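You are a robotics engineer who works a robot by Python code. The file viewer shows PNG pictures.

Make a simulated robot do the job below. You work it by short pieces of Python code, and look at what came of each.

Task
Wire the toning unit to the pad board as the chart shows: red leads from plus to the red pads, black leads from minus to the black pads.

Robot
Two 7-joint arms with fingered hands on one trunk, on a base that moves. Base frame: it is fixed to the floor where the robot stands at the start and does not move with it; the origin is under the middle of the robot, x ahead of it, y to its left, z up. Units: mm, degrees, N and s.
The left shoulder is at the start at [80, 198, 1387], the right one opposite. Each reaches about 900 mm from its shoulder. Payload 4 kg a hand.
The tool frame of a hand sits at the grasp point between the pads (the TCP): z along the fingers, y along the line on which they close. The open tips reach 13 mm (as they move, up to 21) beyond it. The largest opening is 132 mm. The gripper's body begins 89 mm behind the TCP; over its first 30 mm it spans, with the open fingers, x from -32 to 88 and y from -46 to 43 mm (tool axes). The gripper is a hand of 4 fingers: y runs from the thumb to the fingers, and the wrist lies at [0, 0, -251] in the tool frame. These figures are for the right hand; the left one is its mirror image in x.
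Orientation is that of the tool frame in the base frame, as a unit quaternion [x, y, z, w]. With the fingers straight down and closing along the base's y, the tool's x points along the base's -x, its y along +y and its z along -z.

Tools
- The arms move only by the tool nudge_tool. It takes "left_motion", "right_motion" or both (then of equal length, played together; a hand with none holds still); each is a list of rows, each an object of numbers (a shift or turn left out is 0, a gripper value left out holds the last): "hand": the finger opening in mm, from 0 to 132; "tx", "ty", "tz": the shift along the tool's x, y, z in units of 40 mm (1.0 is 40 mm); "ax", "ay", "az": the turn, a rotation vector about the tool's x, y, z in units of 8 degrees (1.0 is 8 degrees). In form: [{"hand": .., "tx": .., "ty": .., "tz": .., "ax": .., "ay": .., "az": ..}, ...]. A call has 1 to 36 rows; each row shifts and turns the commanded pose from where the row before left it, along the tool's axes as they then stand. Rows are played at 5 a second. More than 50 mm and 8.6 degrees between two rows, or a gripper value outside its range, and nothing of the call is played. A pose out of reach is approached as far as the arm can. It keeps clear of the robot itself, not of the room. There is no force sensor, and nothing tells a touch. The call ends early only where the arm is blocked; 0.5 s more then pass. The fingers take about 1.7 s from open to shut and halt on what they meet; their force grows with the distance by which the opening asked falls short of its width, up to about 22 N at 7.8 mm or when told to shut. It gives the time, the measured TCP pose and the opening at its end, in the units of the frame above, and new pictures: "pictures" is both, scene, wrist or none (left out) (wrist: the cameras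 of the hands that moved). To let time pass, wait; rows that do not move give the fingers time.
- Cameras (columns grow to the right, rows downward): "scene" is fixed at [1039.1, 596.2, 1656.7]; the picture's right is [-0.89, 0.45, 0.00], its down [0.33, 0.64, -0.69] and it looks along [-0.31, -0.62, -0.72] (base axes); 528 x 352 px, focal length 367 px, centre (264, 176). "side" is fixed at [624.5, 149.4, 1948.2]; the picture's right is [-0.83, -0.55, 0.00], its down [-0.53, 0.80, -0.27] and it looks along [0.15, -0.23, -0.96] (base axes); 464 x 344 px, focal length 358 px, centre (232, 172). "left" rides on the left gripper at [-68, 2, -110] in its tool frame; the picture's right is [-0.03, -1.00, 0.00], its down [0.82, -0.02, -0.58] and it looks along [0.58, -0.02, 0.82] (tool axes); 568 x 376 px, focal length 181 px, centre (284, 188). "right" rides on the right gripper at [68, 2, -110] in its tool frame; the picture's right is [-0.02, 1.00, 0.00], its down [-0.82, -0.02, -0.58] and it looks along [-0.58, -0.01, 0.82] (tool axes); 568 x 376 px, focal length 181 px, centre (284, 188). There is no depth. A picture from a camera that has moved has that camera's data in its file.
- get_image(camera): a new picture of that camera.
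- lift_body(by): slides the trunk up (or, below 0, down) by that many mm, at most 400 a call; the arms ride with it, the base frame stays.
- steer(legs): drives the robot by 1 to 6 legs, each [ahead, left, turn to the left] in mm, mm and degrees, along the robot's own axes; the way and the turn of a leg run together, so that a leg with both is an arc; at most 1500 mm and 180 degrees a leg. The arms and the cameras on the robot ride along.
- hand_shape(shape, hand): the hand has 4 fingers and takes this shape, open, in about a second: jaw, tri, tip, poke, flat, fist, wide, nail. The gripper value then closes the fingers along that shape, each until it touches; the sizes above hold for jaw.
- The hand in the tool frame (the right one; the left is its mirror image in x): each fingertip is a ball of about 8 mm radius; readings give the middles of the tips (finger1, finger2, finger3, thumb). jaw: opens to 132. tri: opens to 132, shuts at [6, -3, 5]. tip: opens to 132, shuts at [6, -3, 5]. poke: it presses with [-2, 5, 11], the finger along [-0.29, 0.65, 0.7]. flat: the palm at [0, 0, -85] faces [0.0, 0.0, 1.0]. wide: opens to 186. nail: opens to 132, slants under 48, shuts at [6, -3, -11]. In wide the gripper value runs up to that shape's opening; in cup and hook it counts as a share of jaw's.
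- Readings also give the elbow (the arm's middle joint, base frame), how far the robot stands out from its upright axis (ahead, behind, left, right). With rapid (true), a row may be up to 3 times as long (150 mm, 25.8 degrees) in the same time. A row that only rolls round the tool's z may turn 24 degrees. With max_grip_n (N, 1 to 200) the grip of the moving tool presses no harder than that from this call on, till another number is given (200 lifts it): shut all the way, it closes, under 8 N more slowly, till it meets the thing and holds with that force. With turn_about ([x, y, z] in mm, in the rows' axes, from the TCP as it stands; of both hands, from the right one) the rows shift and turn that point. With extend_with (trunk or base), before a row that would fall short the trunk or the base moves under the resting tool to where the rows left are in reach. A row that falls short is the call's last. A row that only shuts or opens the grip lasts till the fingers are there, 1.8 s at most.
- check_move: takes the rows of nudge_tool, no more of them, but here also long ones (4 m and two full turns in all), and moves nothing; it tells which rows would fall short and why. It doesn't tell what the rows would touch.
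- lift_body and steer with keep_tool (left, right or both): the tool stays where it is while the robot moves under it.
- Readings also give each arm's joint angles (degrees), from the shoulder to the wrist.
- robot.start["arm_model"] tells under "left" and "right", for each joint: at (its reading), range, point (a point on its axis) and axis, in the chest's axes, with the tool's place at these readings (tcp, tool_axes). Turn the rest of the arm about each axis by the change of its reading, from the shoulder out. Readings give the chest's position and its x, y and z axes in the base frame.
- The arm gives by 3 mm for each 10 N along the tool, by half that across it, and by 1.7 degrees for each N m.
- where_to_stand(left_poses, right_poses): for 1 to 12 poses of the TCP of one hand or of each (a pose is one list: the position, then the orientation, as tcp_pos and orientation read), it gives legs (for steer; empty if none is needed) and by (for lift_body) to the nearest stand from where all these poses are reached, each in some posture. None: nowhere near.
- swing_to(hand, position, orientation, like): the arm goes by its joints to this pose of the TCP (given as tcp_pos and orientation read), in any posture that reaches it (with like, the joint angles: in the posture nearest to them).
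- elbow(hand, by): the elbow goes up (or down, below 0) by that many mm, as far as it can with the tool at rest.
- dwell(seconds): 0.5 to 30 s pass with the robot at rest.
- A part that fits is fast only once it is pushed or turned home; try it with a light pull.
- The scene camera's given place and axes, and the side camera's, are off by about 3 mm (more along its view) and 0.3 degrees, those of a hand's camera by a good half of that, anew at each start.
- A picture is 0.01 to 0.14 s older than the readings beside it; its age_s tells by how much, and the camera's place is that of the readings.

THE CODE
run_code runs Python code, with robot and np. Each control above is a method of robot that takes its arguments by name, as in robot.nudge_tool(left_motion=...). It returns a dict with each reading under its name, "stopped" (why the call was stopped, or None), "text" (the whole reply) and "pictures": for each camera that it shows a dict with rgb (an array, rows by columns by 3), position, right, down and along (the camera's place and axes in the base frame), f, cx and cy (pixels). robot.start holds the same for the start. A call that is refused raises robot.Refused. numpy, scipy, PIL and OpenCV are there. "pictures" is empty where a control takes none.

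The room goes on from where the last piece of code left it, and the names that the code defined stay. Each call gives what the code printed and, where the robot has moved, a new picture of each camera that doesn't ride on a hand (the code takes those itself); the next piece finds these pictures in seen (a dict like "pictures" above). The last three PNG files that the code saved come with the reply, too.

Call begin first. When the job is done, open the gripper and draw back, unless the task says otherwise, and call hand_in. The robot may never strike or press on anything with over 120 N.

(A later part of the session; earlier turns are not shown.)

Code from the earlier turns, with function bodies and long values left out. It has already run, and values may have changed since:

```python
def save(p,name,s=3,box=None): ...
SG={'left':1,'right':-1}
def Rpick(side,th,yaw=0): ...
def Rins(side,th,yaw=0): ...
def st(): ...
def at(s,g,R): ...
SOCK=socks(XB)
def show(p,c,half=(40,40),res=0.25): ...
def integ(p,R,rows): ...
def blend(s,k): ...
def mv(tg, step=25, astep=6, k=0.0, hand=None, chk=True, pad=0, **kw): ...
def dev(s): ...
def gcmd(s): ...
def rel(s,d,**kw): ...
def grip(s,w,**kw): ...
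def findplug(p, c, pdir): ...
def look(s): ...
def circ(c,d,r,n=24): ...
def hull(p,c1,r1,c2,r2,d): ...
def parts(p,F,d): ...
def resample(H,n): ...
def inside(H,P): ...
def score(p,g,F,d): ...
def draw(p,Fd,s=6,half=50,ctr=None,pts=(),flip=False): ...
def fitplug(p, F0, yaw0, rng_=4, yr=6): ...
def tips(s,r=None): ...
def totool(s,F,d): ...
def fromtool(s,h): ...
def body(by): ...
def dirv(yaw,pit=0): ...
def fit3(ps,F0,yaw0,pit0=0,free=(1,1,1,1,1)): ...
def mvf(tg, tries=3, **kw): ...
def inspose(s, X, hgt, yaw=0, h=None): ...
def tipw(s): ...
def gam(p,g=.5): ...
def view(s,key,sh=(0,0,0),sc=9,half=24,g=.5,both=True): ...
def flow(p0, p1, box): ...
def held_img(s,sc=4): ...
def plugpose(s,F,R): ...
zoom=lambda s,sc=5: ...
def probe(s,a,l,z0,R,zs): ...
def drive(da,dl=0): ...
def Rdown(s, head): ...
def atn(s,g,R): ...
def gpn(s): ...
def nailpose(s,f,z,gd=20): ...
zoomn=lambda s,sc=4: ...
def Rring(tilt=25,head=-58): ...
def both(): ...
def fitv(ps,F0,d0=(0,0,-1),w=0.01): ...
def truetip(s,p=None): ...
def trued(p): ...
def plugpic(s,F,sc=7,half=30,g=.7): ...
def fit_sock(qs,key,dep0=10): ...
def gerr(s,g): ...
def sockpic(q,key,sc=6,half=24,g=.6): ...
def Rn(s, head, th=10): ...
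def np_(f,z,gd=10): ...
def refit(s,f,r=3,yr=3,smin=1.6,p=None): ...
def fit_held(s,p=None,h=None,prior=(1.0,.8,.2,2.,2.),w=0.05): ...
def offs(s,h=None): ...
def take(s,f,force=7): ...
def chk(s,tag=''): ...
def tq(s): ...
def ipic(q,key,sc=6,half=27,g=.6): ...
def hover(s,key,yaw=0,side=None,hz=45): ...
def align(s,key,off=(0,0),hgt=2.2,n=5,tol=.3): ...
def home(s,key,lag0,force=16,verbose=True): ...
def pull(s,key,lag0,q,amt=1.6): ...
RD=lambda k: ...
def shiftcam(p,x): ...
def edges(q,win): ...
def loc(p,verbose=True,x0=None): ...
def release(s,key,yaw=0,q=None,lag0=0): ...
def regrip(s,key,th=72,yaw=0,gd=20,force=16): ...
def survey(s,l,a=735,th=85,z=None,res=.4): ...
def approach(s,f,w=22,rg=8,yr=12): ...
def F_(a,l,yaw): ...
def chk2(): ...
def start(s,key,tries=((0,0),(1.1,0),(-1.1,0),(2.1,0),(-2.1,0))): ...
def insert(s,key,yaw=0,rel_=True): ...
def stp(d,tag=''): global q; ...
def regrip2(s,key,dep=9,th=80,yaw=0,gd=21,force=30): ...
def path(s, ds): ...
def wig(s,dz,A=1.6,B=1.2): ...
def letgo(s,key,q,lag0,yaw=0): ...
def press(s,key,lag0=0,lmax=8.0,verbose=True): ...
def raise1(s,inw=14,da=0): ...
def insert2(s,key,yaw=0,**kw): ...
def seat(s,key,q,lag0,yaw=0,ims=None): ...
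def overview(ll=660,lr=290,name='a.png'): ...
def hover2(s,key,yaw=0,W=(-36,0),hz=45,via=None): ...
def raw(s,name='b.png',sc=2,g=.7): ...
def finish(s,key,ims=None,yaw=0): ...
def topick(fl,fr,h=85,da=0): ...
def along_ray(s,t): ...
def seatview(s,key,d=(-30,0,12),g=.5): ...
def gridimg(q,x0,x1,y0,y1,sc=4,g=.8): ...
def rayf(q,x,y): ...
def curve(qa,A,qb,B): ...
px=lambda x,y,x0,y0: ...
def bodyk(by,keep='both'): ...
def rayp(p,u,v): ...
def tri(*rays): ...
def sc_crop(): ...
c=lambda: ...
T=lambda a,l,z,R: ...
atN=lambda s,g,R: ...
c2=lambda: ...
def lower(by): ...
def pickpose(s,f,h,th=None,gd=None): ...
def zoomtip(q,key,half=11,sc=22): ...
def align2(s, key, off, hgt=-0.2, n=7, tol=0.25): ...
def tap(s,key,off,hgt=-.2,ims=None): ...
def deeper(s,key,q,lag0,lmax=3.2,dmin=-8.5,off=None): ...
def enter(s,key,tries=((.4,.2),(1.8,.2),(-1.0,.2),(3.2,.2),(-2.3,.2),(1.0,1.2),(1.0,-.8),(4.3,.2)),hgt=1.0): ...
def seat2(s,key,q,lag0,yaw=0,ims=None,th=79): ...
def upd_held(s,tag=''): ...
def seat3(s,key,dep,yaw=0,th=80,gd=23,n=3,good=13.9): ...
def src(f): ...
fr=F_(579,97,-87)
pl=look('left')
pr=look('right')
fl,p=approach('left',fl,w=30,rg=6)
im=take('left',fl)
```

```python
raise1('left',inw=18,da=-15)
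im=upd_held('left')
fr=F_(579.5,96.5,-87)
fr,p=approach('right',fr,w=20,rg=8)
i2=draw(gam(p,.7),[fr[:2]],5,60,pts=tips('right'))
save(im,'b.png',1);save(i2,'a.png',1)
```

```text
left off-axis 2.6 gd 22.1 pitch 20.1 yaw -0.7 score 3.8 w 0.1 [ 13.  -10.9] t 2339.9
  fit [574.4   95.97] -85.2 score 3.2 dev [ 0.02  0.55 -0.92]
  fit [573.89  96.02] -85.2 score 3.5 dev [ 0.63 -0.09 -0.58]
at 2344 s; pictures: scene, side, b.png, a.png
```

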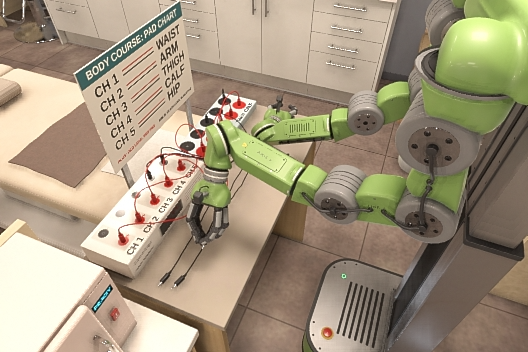

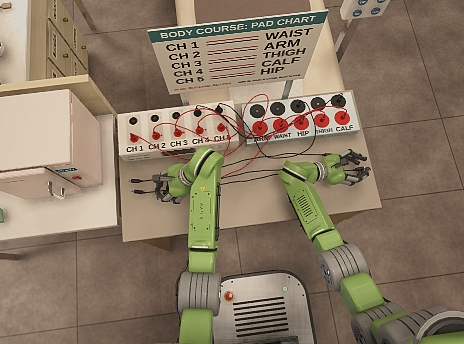

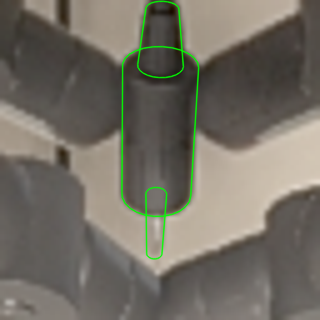

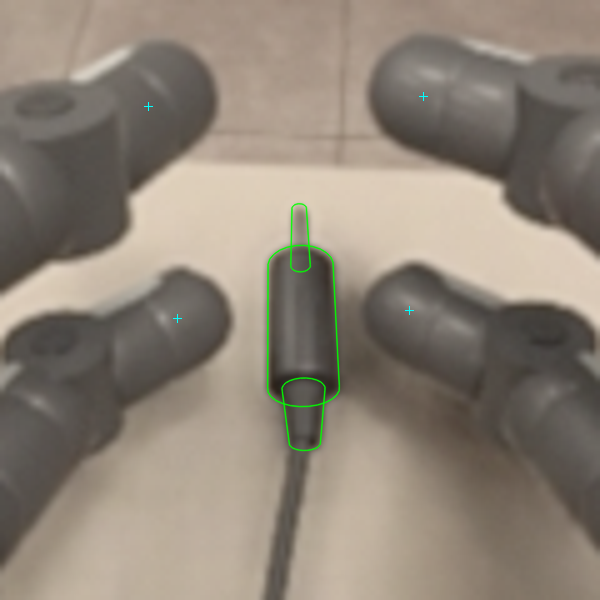

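```python
im=take('right',fr);save(im,'a.png',1)
raise1('right',inw=22,da=-8)
i2=upd_held('right');save(i2,'b.png',1);st()
```

```text
fit [574.41  96.85] -85.8 score 3.4 dev [-1.45 -0.89  0.34]
  fit [575.16  96.03] -85.6 score 3.4 dev [-1.1  -0.95  0.74]
  l shift 0.87
  grip 0.8 [[-17.1, 12.2, 6.5], [-18.2, -12.2, 5.0]]
  before off-axis 2.6 gd 22.4 pitch 18.0 yaw -0.2 
  after  off-axis 3.0 gd 22.4 pitch 17.0 yaw 1.6 3.4 [[-17.1, 12.2, 6.5], [-18.2, -12.2, 5.0]]
right off-axis 2.8 gd 22.5 pitch 17.3 yaw 1.6 score 3.4 w 0.9 [ 12.2 -12.2] t 2350.0
left [564.71 745.34 886.5 ] z [-0.0, 0.58, -0.82] w 0.1 q [-8.9, -12.3, 67.6, 44.2, 10.9, -129.6, -131.1] elb [ 259.35  648.93 1075.2 ]
right [563.31 129.77 887.3 ] z [0.0, -0.57, -0.82] w 0.9 q [-0.4, -14.4, 70.3, 43.4, 5.8, -120.6, -143.9] elb [ 256.12  277.41 1078.1 ]
chest [  61.28  473.82 1306.8 ] t 2350.0
at 2350 s; pictures: scene, side, a.png, b.png
```

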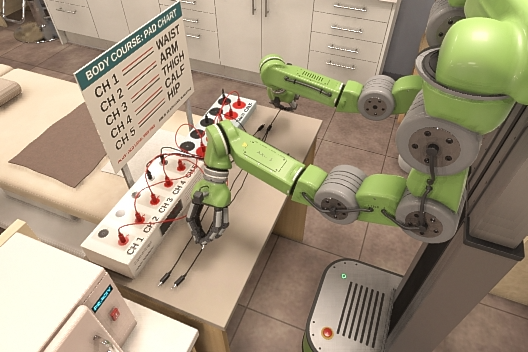

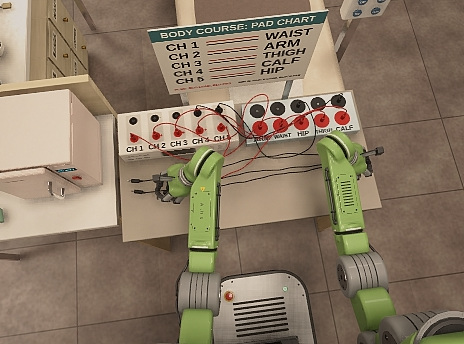

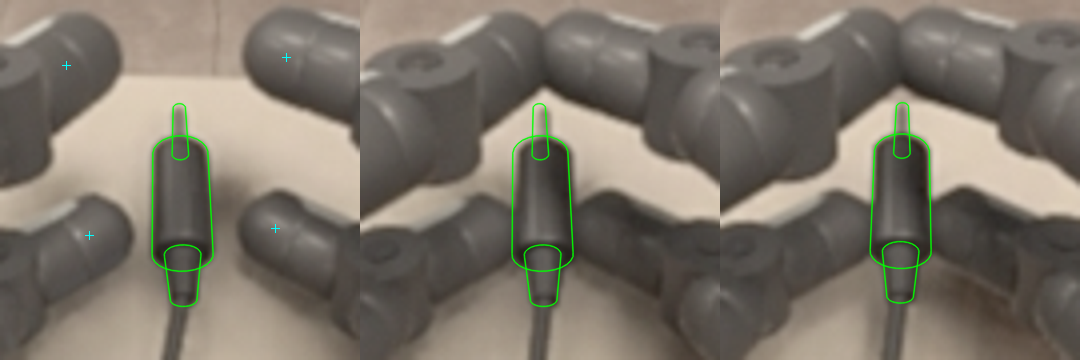

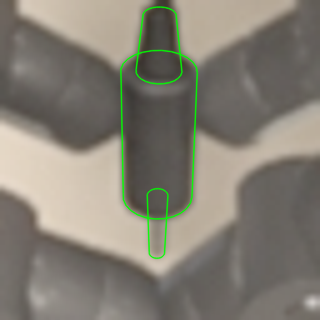

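```python
mvf({'left':at('left',[555,712,950],Rpick('left',32)),'right':at('right',[555,172,950],Rpick('right',32))},step=14,astep=5,k=.3)
ims=[upd_held(s) for s in SG];save(np.hstack(ims),'a.png',1)
p=robot.get_image(camera='scene')['pictures']['scene']
save(p['rgb'][70:310,90:350],'b.png',3.5);st()
```

```text
left off-axis 2.5 gd 22.1 pitch 20.0 yaw -0.5 score 4.3 w 0.1 [ 13.  -10.9] t 2351.6
right off-axis 2.5 gd 22.6 pitch 16.2 yaw 1.4 score 3.8 w 0.9 [ 12.2 -12.2] t 2351.6
left [554.49 725.21 963.9 ] z [0.0, 0.53, -0.85] w 0.1 q [-10.5, -16.3, 82.6, 42.9, 24.1, -145.7, -123.0] elb [ 258.97  647.27 1110.4 ]
right [553.64 158.58 964.6 ] z [0.01, -0.53, -0.85] w 0.9 q [-2.7, -18.3, 83.8, 43.9, 17.9, -136.8, -137.1] elb [ 252.35  278.71 1111.7 ]
chest [  60.92  474.   1306.8 ] t 2351.6
at 2352 s; pictures: scene, side, a.png, b.png
```

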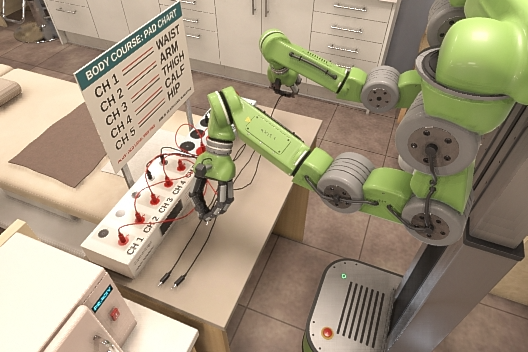

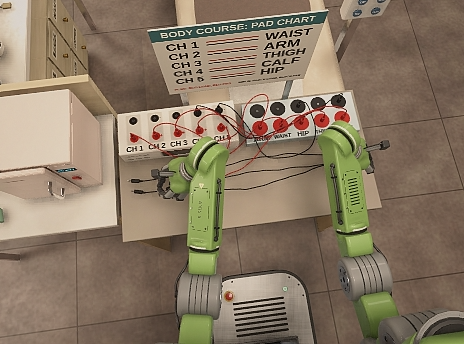

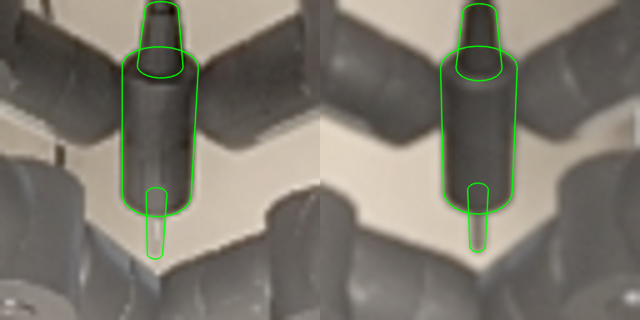

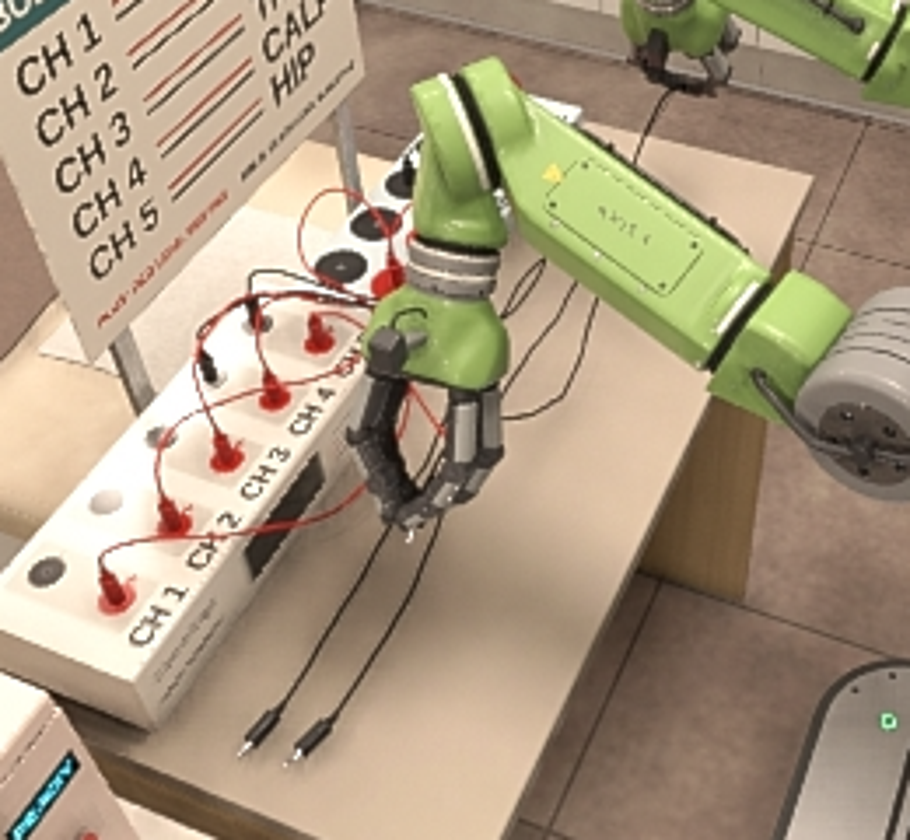

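```python
mvf({'left':at('left',[650,680,1010],Rins('left',72)),'right':at('right',[650,205,990],Rins('right',72))},step=14,astep=5,k=.3)
ims=[upd_held(s) for s in SG];save(np.hstack(ims),'a.png',1)
key='THIGHk';s='right'
mvf({'left':at('left',[700,660,1020],Rins('left',72)),'right':inspose(s,SOCK[key]+[-25,0,0],110)},step=14,astep=5,k=.3)
raw('right');st()
```

```text
left off-axis 2.5 gd 22.2 pitch 18.8 yaw -1.1 score 5.2 w 0.1 [ 13.  -10.9] t 2357.1
right off-axis 2.7 gd 22.6 pitch 16.3 yaw 1.0 score 2.8 w 0.9 [ 12.2 -12.2] t 2357.1
left [ 680.55  660.94 1019.8 ] z [0.31, 0.0, -0.95] w 0.1 q [-0.9, 1.1, 87.2, 28.9, 42.1, -122.9, -46.0] elb [ 309.94  666.43 1152.9 ]
right [767.15 208.03 980.6 ] z [0.28, -0.01, -0.96] w 0.9 q [6.3, 31.1, 59.0, 14.7, 35.4, -107.2, -62.6] elb [ 390.56  244.43 1181.5 ]
chest [  60.69  474.2  1288.4 ] t 2359.8
at 2360 s; pictures: scene, side, a.png, b.png
```

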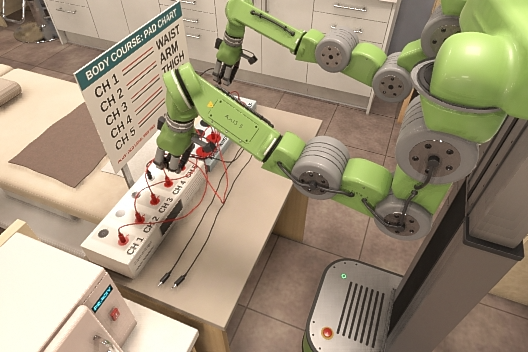

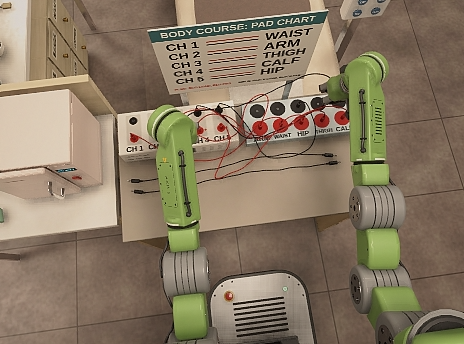

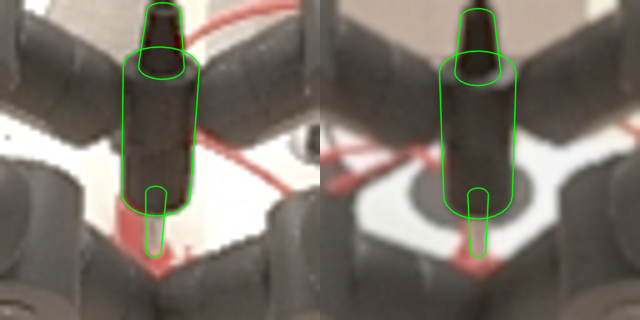

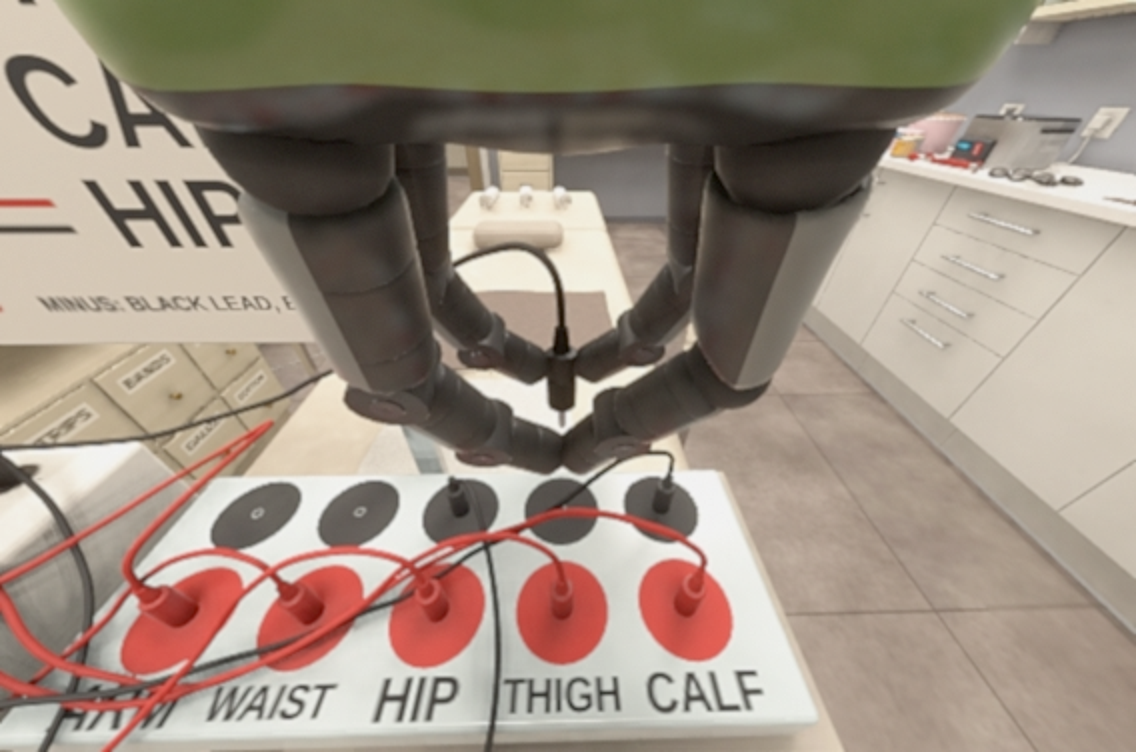

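```python
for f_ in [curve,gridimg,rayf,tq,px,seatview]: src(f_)
qa=tq('right')
mvf({'right':inspose(s,SOCK[key]+[0,0,0],75)},step=12,astep=5,k=.3)
qb=tq('right')
save(gridimg(qa,230,370,200,300,sc=5),'a.png',1)
save(gridimg(qb,230,370,200,300,sc=5),'b.png',1)
```

```text
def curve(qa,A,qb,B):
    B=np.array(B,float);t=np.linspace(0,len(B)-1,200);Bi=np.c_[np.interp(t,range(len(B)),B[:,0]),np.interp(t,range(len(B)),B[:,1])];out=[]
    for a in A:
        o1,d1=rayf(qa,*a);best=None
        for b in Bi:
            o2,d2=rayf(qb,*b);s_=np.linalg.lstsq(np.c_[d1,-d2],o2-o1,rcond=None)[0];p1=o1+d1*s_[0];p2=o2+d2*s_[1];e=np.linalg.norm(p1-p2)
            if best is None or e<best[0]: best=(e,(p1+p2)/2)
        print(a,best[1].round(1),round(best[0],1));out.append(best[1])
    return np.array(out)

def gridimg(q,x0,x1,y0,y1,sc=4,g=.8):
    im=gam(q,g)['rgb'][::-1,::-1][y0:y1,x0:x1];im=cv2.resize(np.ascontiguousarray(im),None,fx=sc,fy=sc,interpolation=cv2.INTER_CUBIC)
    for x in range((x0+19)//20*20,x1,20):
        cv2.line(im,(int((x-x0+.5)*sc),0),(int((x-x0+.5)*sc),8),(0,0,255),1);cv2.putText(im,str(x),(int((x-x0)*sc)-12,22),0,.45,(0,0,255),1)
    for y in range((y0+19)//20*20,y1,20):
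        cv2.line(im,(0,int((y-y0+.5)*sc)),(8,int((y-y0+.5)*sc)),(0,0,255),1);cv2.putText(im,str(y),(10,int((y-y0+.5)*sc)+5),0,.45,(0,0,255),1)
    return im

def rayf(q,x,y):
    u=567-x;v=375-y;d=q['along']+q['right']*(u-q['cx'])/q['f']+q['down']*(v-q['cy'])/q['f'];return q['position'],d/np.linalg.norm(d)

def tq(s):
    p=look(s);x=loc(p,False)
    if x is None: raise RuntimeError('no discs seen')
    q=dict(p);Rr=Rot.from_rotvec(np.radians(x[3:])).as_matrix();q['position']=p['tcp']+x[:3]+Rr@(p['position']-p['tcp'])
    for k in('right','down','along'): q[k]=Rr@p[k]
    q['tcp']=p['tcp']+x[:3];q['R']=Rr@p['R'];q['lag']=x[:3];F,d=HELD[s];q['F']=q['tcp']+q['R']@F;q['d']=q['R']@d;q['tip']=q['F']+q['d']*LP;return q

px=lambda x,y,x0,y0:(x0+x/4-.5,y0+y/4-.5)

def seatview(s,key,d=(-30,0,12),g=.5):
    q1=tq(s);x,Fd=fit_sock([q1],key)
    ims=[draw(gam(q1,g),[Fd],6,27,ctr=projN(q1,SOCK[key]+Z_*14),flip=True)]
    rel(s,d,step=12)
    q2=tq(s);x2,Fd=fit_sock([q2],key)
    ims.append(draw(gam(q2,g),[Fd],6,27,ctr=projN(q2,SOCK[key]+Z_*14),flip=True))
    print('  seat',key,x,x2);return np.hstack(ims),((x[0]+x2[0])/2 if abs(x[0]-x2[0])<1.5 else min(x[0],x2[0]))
at 2361 s; pictures: scene, side, a.png, b.png
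```

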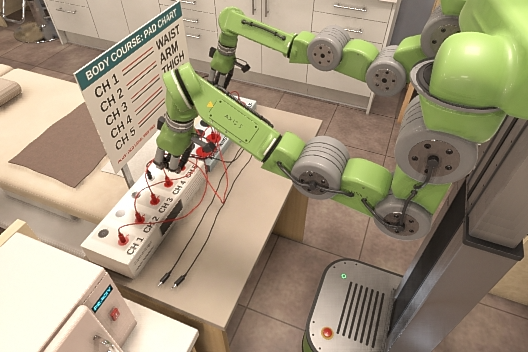

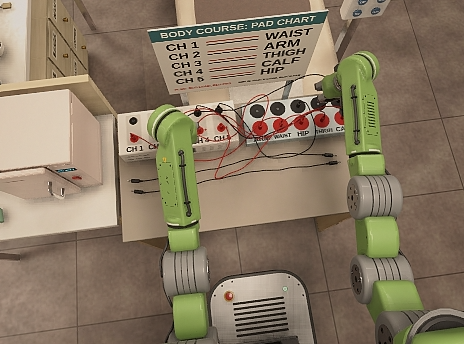

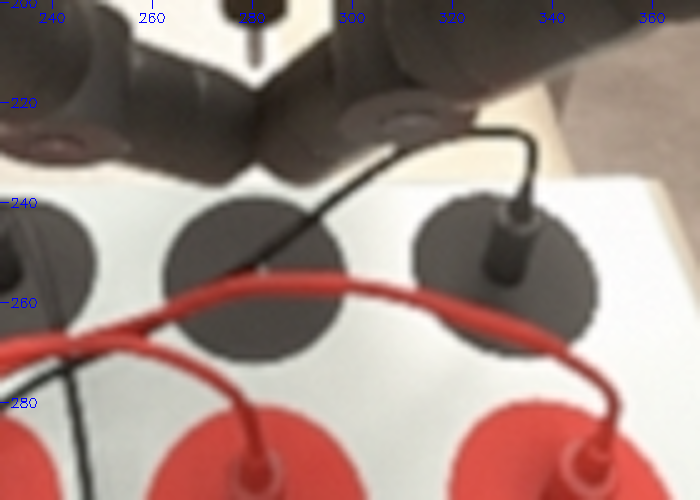

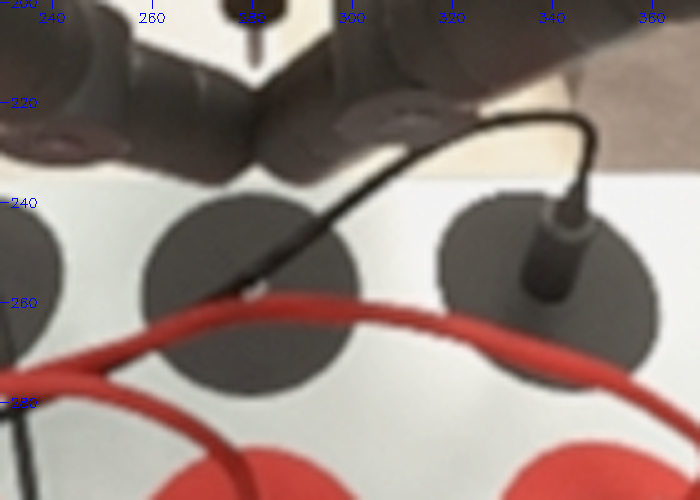

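```python
mvf({'right':inspose(s,SOCK[key]+[45,0,0],100)},step=12,astep=5,k=.3) if False else None
mvf({'right':inspose(s,SOCK[key]+[0,0,0],135)},step=12,astep=5,k=.3)
qc=tq('right')
save(gridimg(qc,230,370,230,330,sc=5),'a.png',1);st()
```

```text
left [ 680.76  661.03 1019.6 ] z [0.31, 0.0, -0.95] w 0.1 q [-0.9, 1.1, 87.2, 28.9, 42.1, -122.9, -46.0] elb [ 309.94  666.43 1152.9 ]
right [ 791.4   208.02 1006.8 ] z [0.28, -0.02, -0.96] w 0.9 q [5.8, 42.3, 50.9, 10.9, 34.5, -106.4, -62.7] elb [ 415.49  248.72 1212.4 ]
chest [  62.47  474.11 1287.6 ] t 2362.8
at 2363 s; pictures: scene, side, a.png
```

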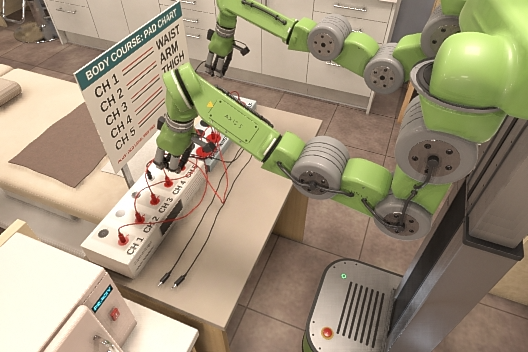

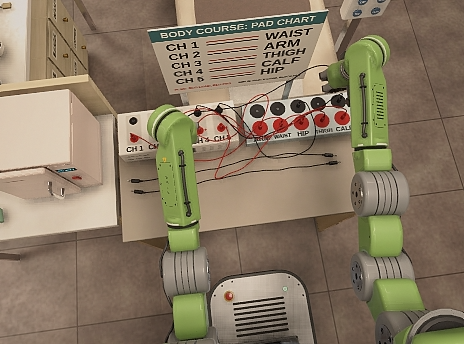

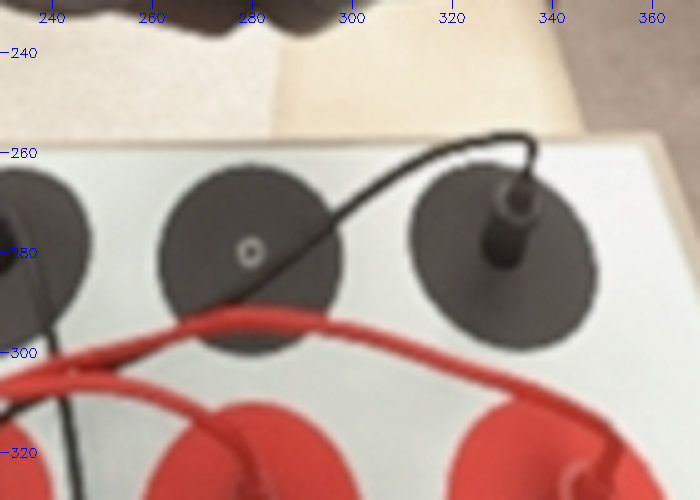

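```python
print(SOCK[key])
curve(qa,[(276,255.5),(280,253),(290,245.5),(300,237),(310,229.5)],qc,[(260,301),(270,294.5),(280,287),(290,279),(300,271),(310,264),(320,259.5),(330,256.5)])
curve(qa,[(265,261.5),(280,256.5),(300,257),(320,261)],qc,[(255,299),(270,294),(280,293),(300,295.5),(320,302),(330,306)])
```

```text
[812.29 208.93 833.66]
(276, 255.5) [774.4 213.1 892.5] 0.1
(280, 253) [777.8 208.8 891.4] 0.1
(290, 245.5) [784.3 198.  894.9] 0.2
(300, 237) [787.4 187.9 905.3] 0.2
(310, 229.5) [790.8 177.6 913.1] 0.1
(265, 261.5) [772.8 224.8 883.9] 0.0
(280, 256.5) [769.8 208.9 898.2] 0.1
(300, 257) [764.6 190.1 905.6] 0.2
(320, 261) [756.5 173.2 912.3] 0.1
at 2363 s; pictures: none, as the robot has not moved
```

```python
mvf({s:inspose(s,SOCK[key]+[22,0,0],70)},step=12,astep=5,k=.3)
mv({s:inspose(s,SOCK[key]+[22,0,0],14)},step=8)
mv({s:inspose(s,SOCK[key]+[0,0,0],8)},step=5)
im=upd_held(s);raw(s);q=tq(s);print(q['tip']-SOCK[key],q['lag'],q['d']);st()
```

```text
right off-axis 2.6 gd 22.7 pitch 15.7 yaw 0.5 score 3.4 w 0.2 [ 12.2 -12.1] t 2368.3
[ 0.21 -0.8   7.4 ] [-0.11 -0.02 -0.54] [ 0.01 -0.01 -1.  ]
left [ 680.69  660.95 1019.7 ] z [0.31, 0.0, -0.95] w 0.1 q [-0.9, 1.1, 87.2, 28.9, 42.1, -122.9, -46.0] elb [ 310.77  667.83 1150.7 ]
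right [789.91 207.99 877.8 ] z [0.28, -0.02, -0.96] w 0.2 q [5.8, 39.2, 36.1, 16.0, 27.0, -89.1, -70.3] elb [ 408.75  244.78 1152.9 ]
chest [  62.4   474.04 1287.7 ] t 2368.3
at 2368 s; pictures: scene, side, b.png
```

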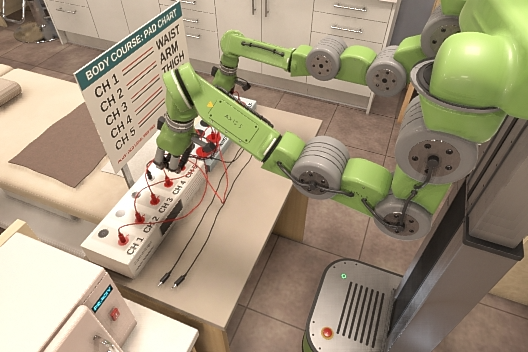

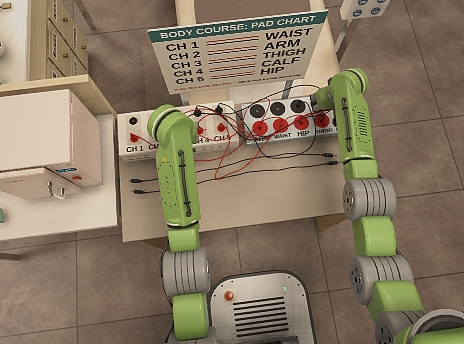

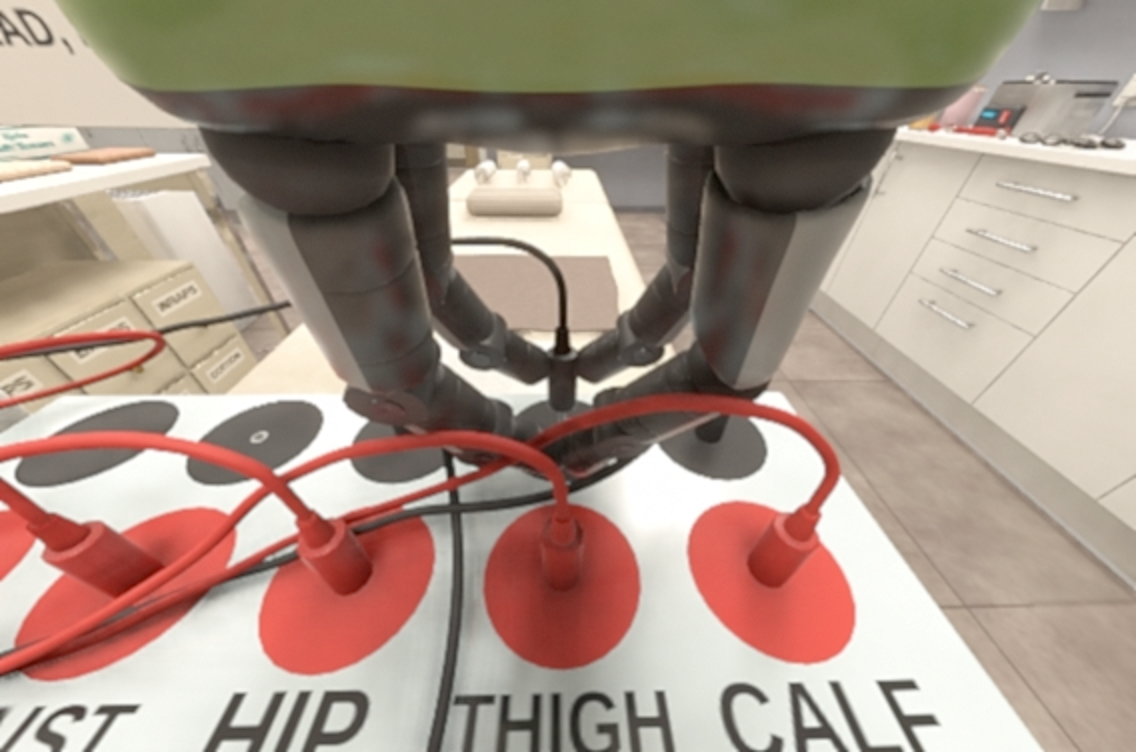

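```python
q,lag0=enter(s,key)
q=deeper(s,key,q,lag0,dmin=-9.0)
save(ipic(q,key),'a.png',1.5);raw(s)
```

```text
aligned2 [0.17 0.06 0.87] lag [-0.24 -0.32 -0.96] 5
  miss (0.4, 0.2) 0.4 0.3 -0.3/0.1 | 0.7 0.6 -1.2/0.5 | 0.2 0.7 -1.4/1.6 | 0.6 0.8 -1.6/2.6
  aligned2 [1.57 0.19 0.68] lag [-0.11  0.1  -0.97] 4
  in (1.8, 0.2) 1.5 0.5 -0.7/-0.0 | 0.9 0.3 -1.3/0.6 | 0.5 0.3 -1.6/1.6 | 1.0 -0.3 -4.4/0.1
  in hand now off-axis 3.5 gd 22.7 pitch 16.0 yaw 1.1 [-0.8  0.4  0.  -0.5  0.3]
  deeper -4.7/1.0/g25 | -5.5/1.4/g25 | -6.0/2.0/g25 | -7.7/1.5/g25 | -8.4/2.1/g25 | -8.8/2.9/g25 | -9.4/3.5/g25
at 2381 s; pictures: scene, side, a.png, b.png
```

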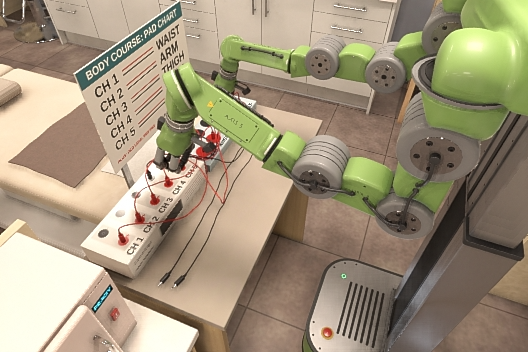

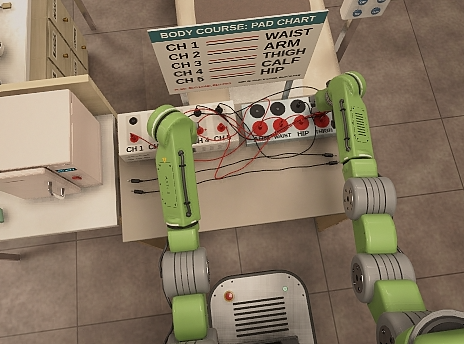

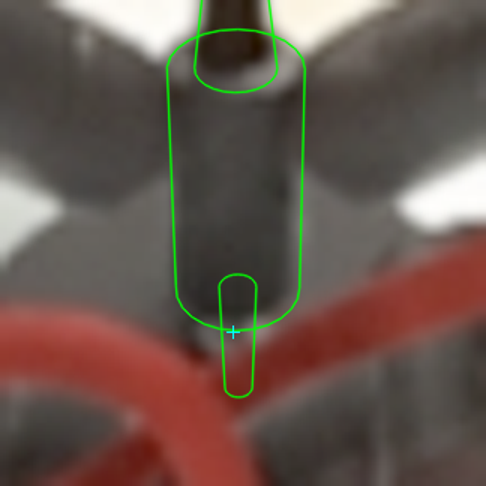

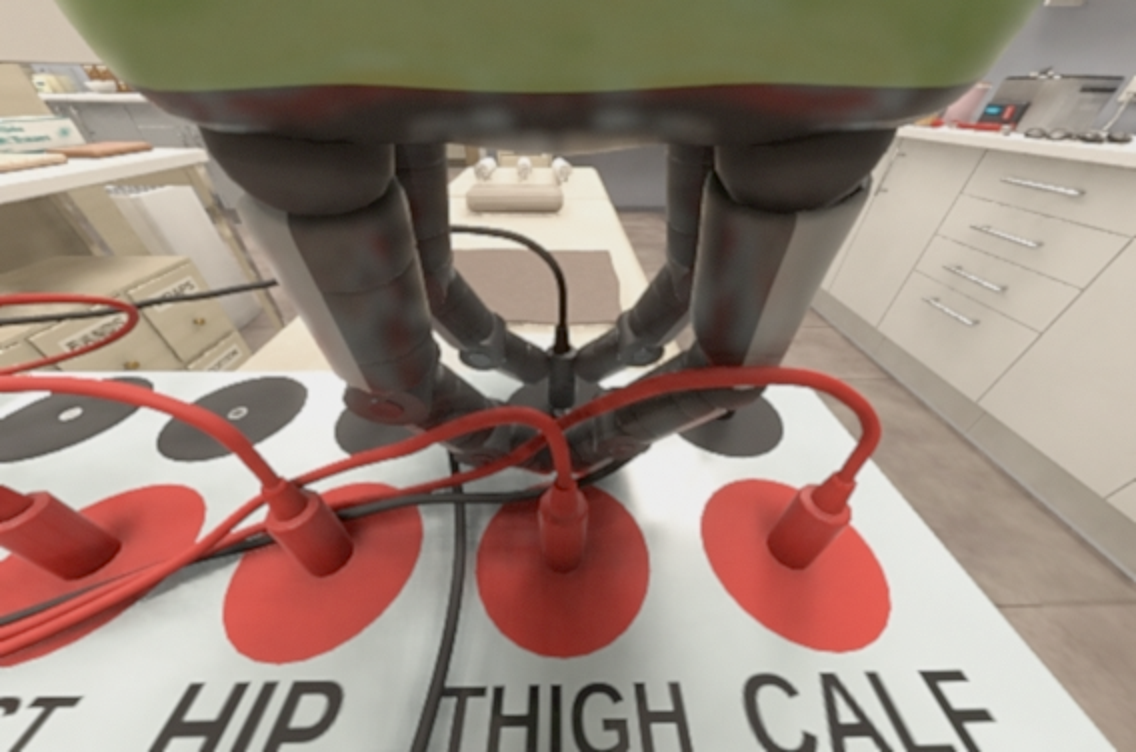

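```python
im=seat2(s,key,q,lag0,th=81);save(im,'a.png',1.2);raw(s)
i2=upd_held('left');st()
```

```text
seat THIGHk [ 7.68  0.04 -1.12] [ 7.13 -0.24 -2.76]
  regrip err [-0.37  0.1   0.03] lag0 [-0.37  0.09  0.01]
  press p -8.6/0.8/x-0.2 | p -9.0/2.4/x0.5 | p -10.0/2.9/x1.3 | p -10.0/3.9/x1.2 | w -11.0/4.1/x1.1 | w -11.7/4.8/x1.9 | w -12.0/5.7/x1.9 | w -14.2/4.5/x1.3 | w -15.9/4.2/x1.4 | w -15.9/5.4/x1.7 | w -16.3/6.3/x1.5
  seat THIGHk [14.19  0.54  0.79] [13.87  0.41 -0.04]
THIGHk depth 14.0
left off-axis 2.5 gd 22.2 pitch 19.4 yaw -1.1 score 5.1 w 0.1 [ 13.  -10.9] t 2413.0
left [ 680.56  660.8  1018.6 ] z [0.31, 0.0, -0.95] w 0.1 q [-1.0, -0.4, 90.0, 24.5, 39.3, -118.0, -48.7] elb [ 306.72  666.84 1168.  ]
right [743.25 210.26 928.7 ] z [0.16, -0.0, -0.99] w 26.0 q [6.2, 32.8, 39.7, 30.8, 39.2, -115.3, -58.1] elb [ 397.27  248.79 1140.7 ]
chest [  62.56  473.76 1301.6 ] t 2413.0
at 2413 s; pictures: scene, side, a.png, b.png
```

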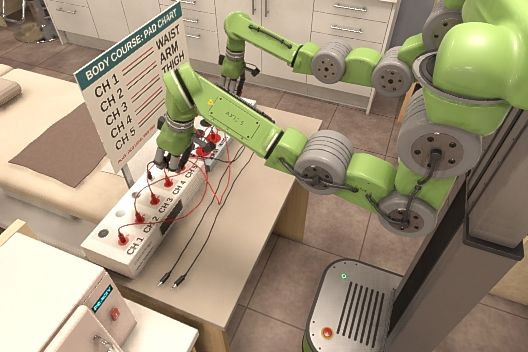

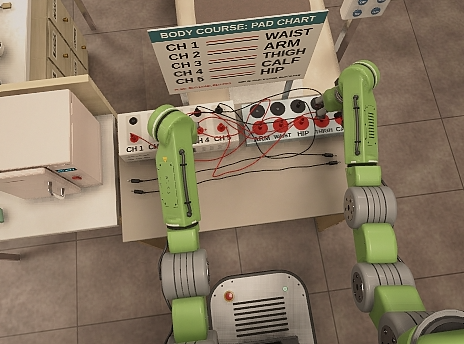

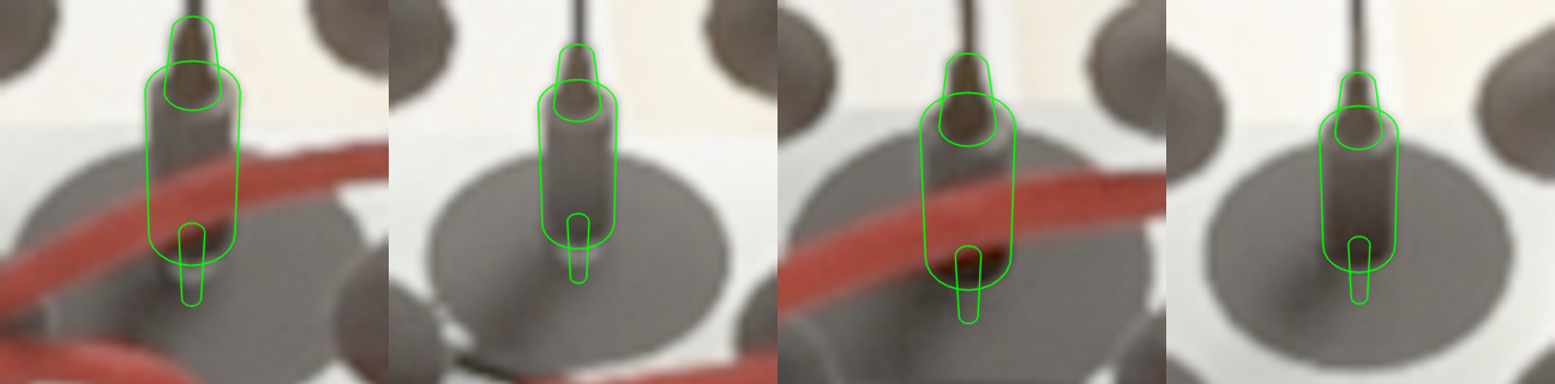

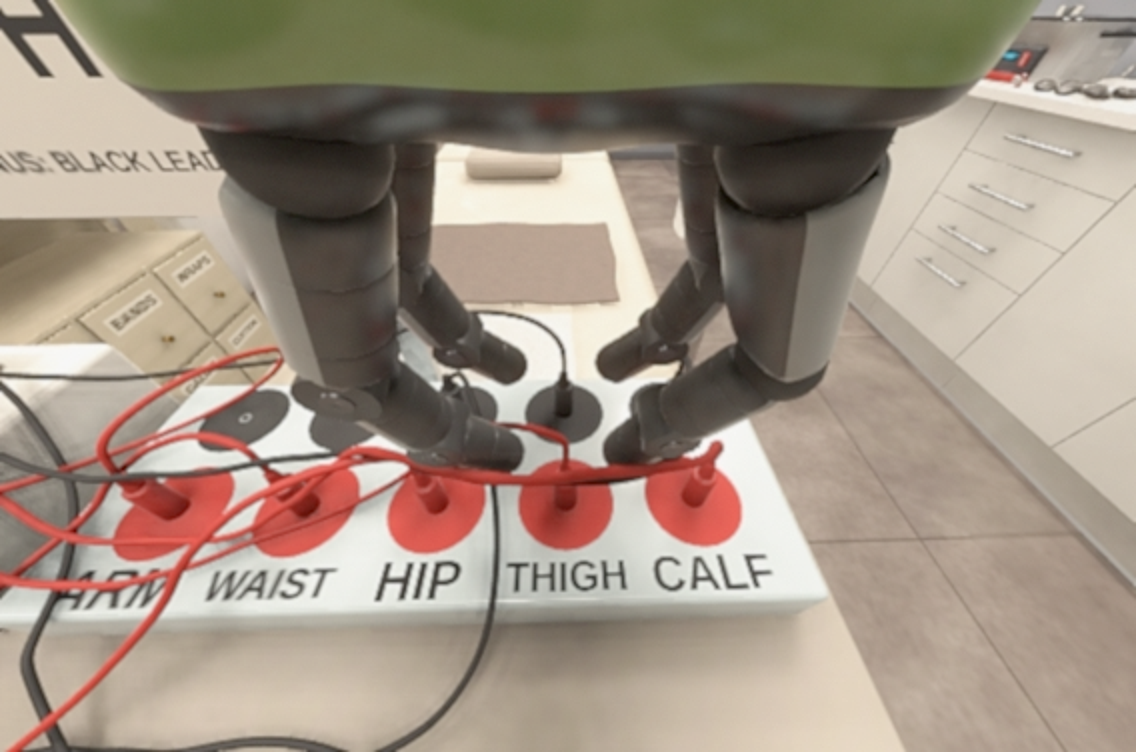

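```python
rel('right',[10,0,30],step=8);raw('right','a.png')
rel('right',[0,0,30],step=8);raw('right','b.png')
```

```text
at 2415 s; pictures: scene, side, a.png, b.png
```

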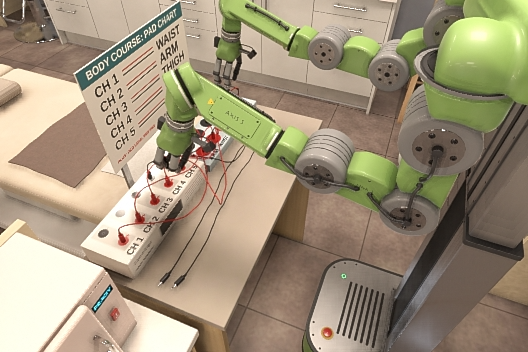

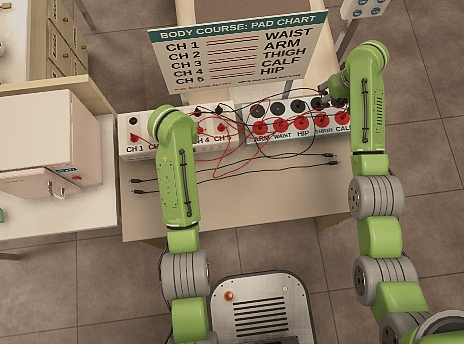

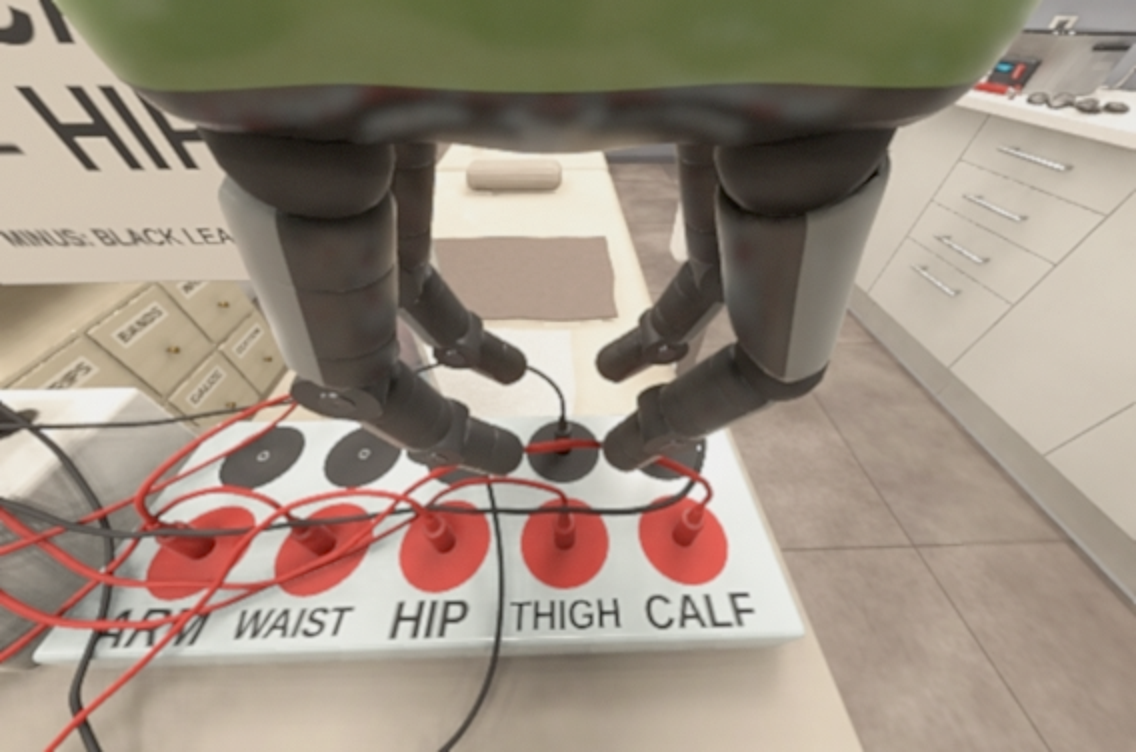

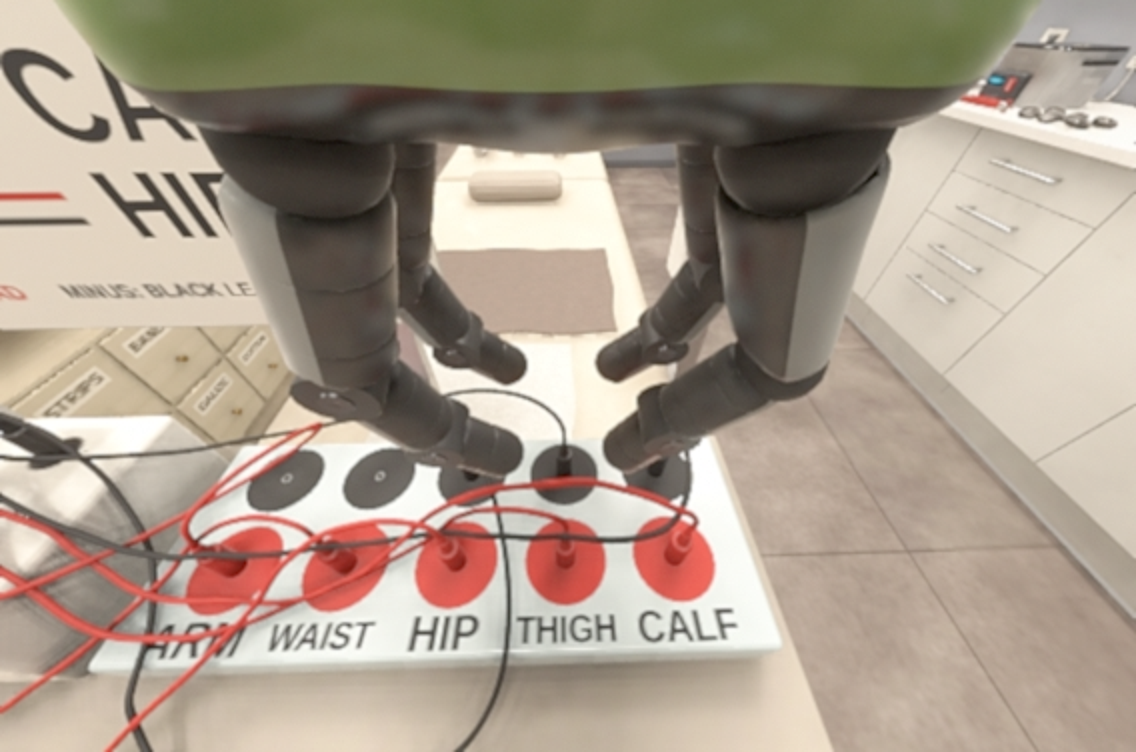

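```python
mvf({'right':at('right',[680,220,990],Rins('right',75))},step=18,k=.3)
s='left';key='U3k'
mvf({s:inspose(s,SOCK[key]+[-25,0,0],105)},step=12,astep=5,k=.3)
im=upd_held(s);qa=tq(s);raw(s,'a.png')
mvf({s:inspose(s,SOCK[key]+[0,0,0],70)},step=12,astep=5,k=.3)
qb=tq(s);raw(s,'b.png');st()
```

```text
left off-axis 2.6 gd 22.2 pitch 19.5 yaw -1.2 score 5.4 w 0.1 [ 13.  -10.9] t 2419.3
left [791.86 687.94 978.3 ] z [0.33, -0.02, -0.94] w 0.1 q [2.7, 32.3, 53.8, 16.4, 32.7, -99.8, -61.2] elb [ 399.46  683.75 1189.6 ]
right [660.7  220.01 990.  ] z [0.26, -0.0, -0.97] w 26.2 q [6.5, 0.2, 72.9, 45.2, 48.4, -129.5, -49.4] elb [ 308.54  256.62 1121.7 ]
chest [  61.63  474.97 1304.7 ] t 2420.8
at 2421 s; pictures: scene, side, a.png, b.png
```

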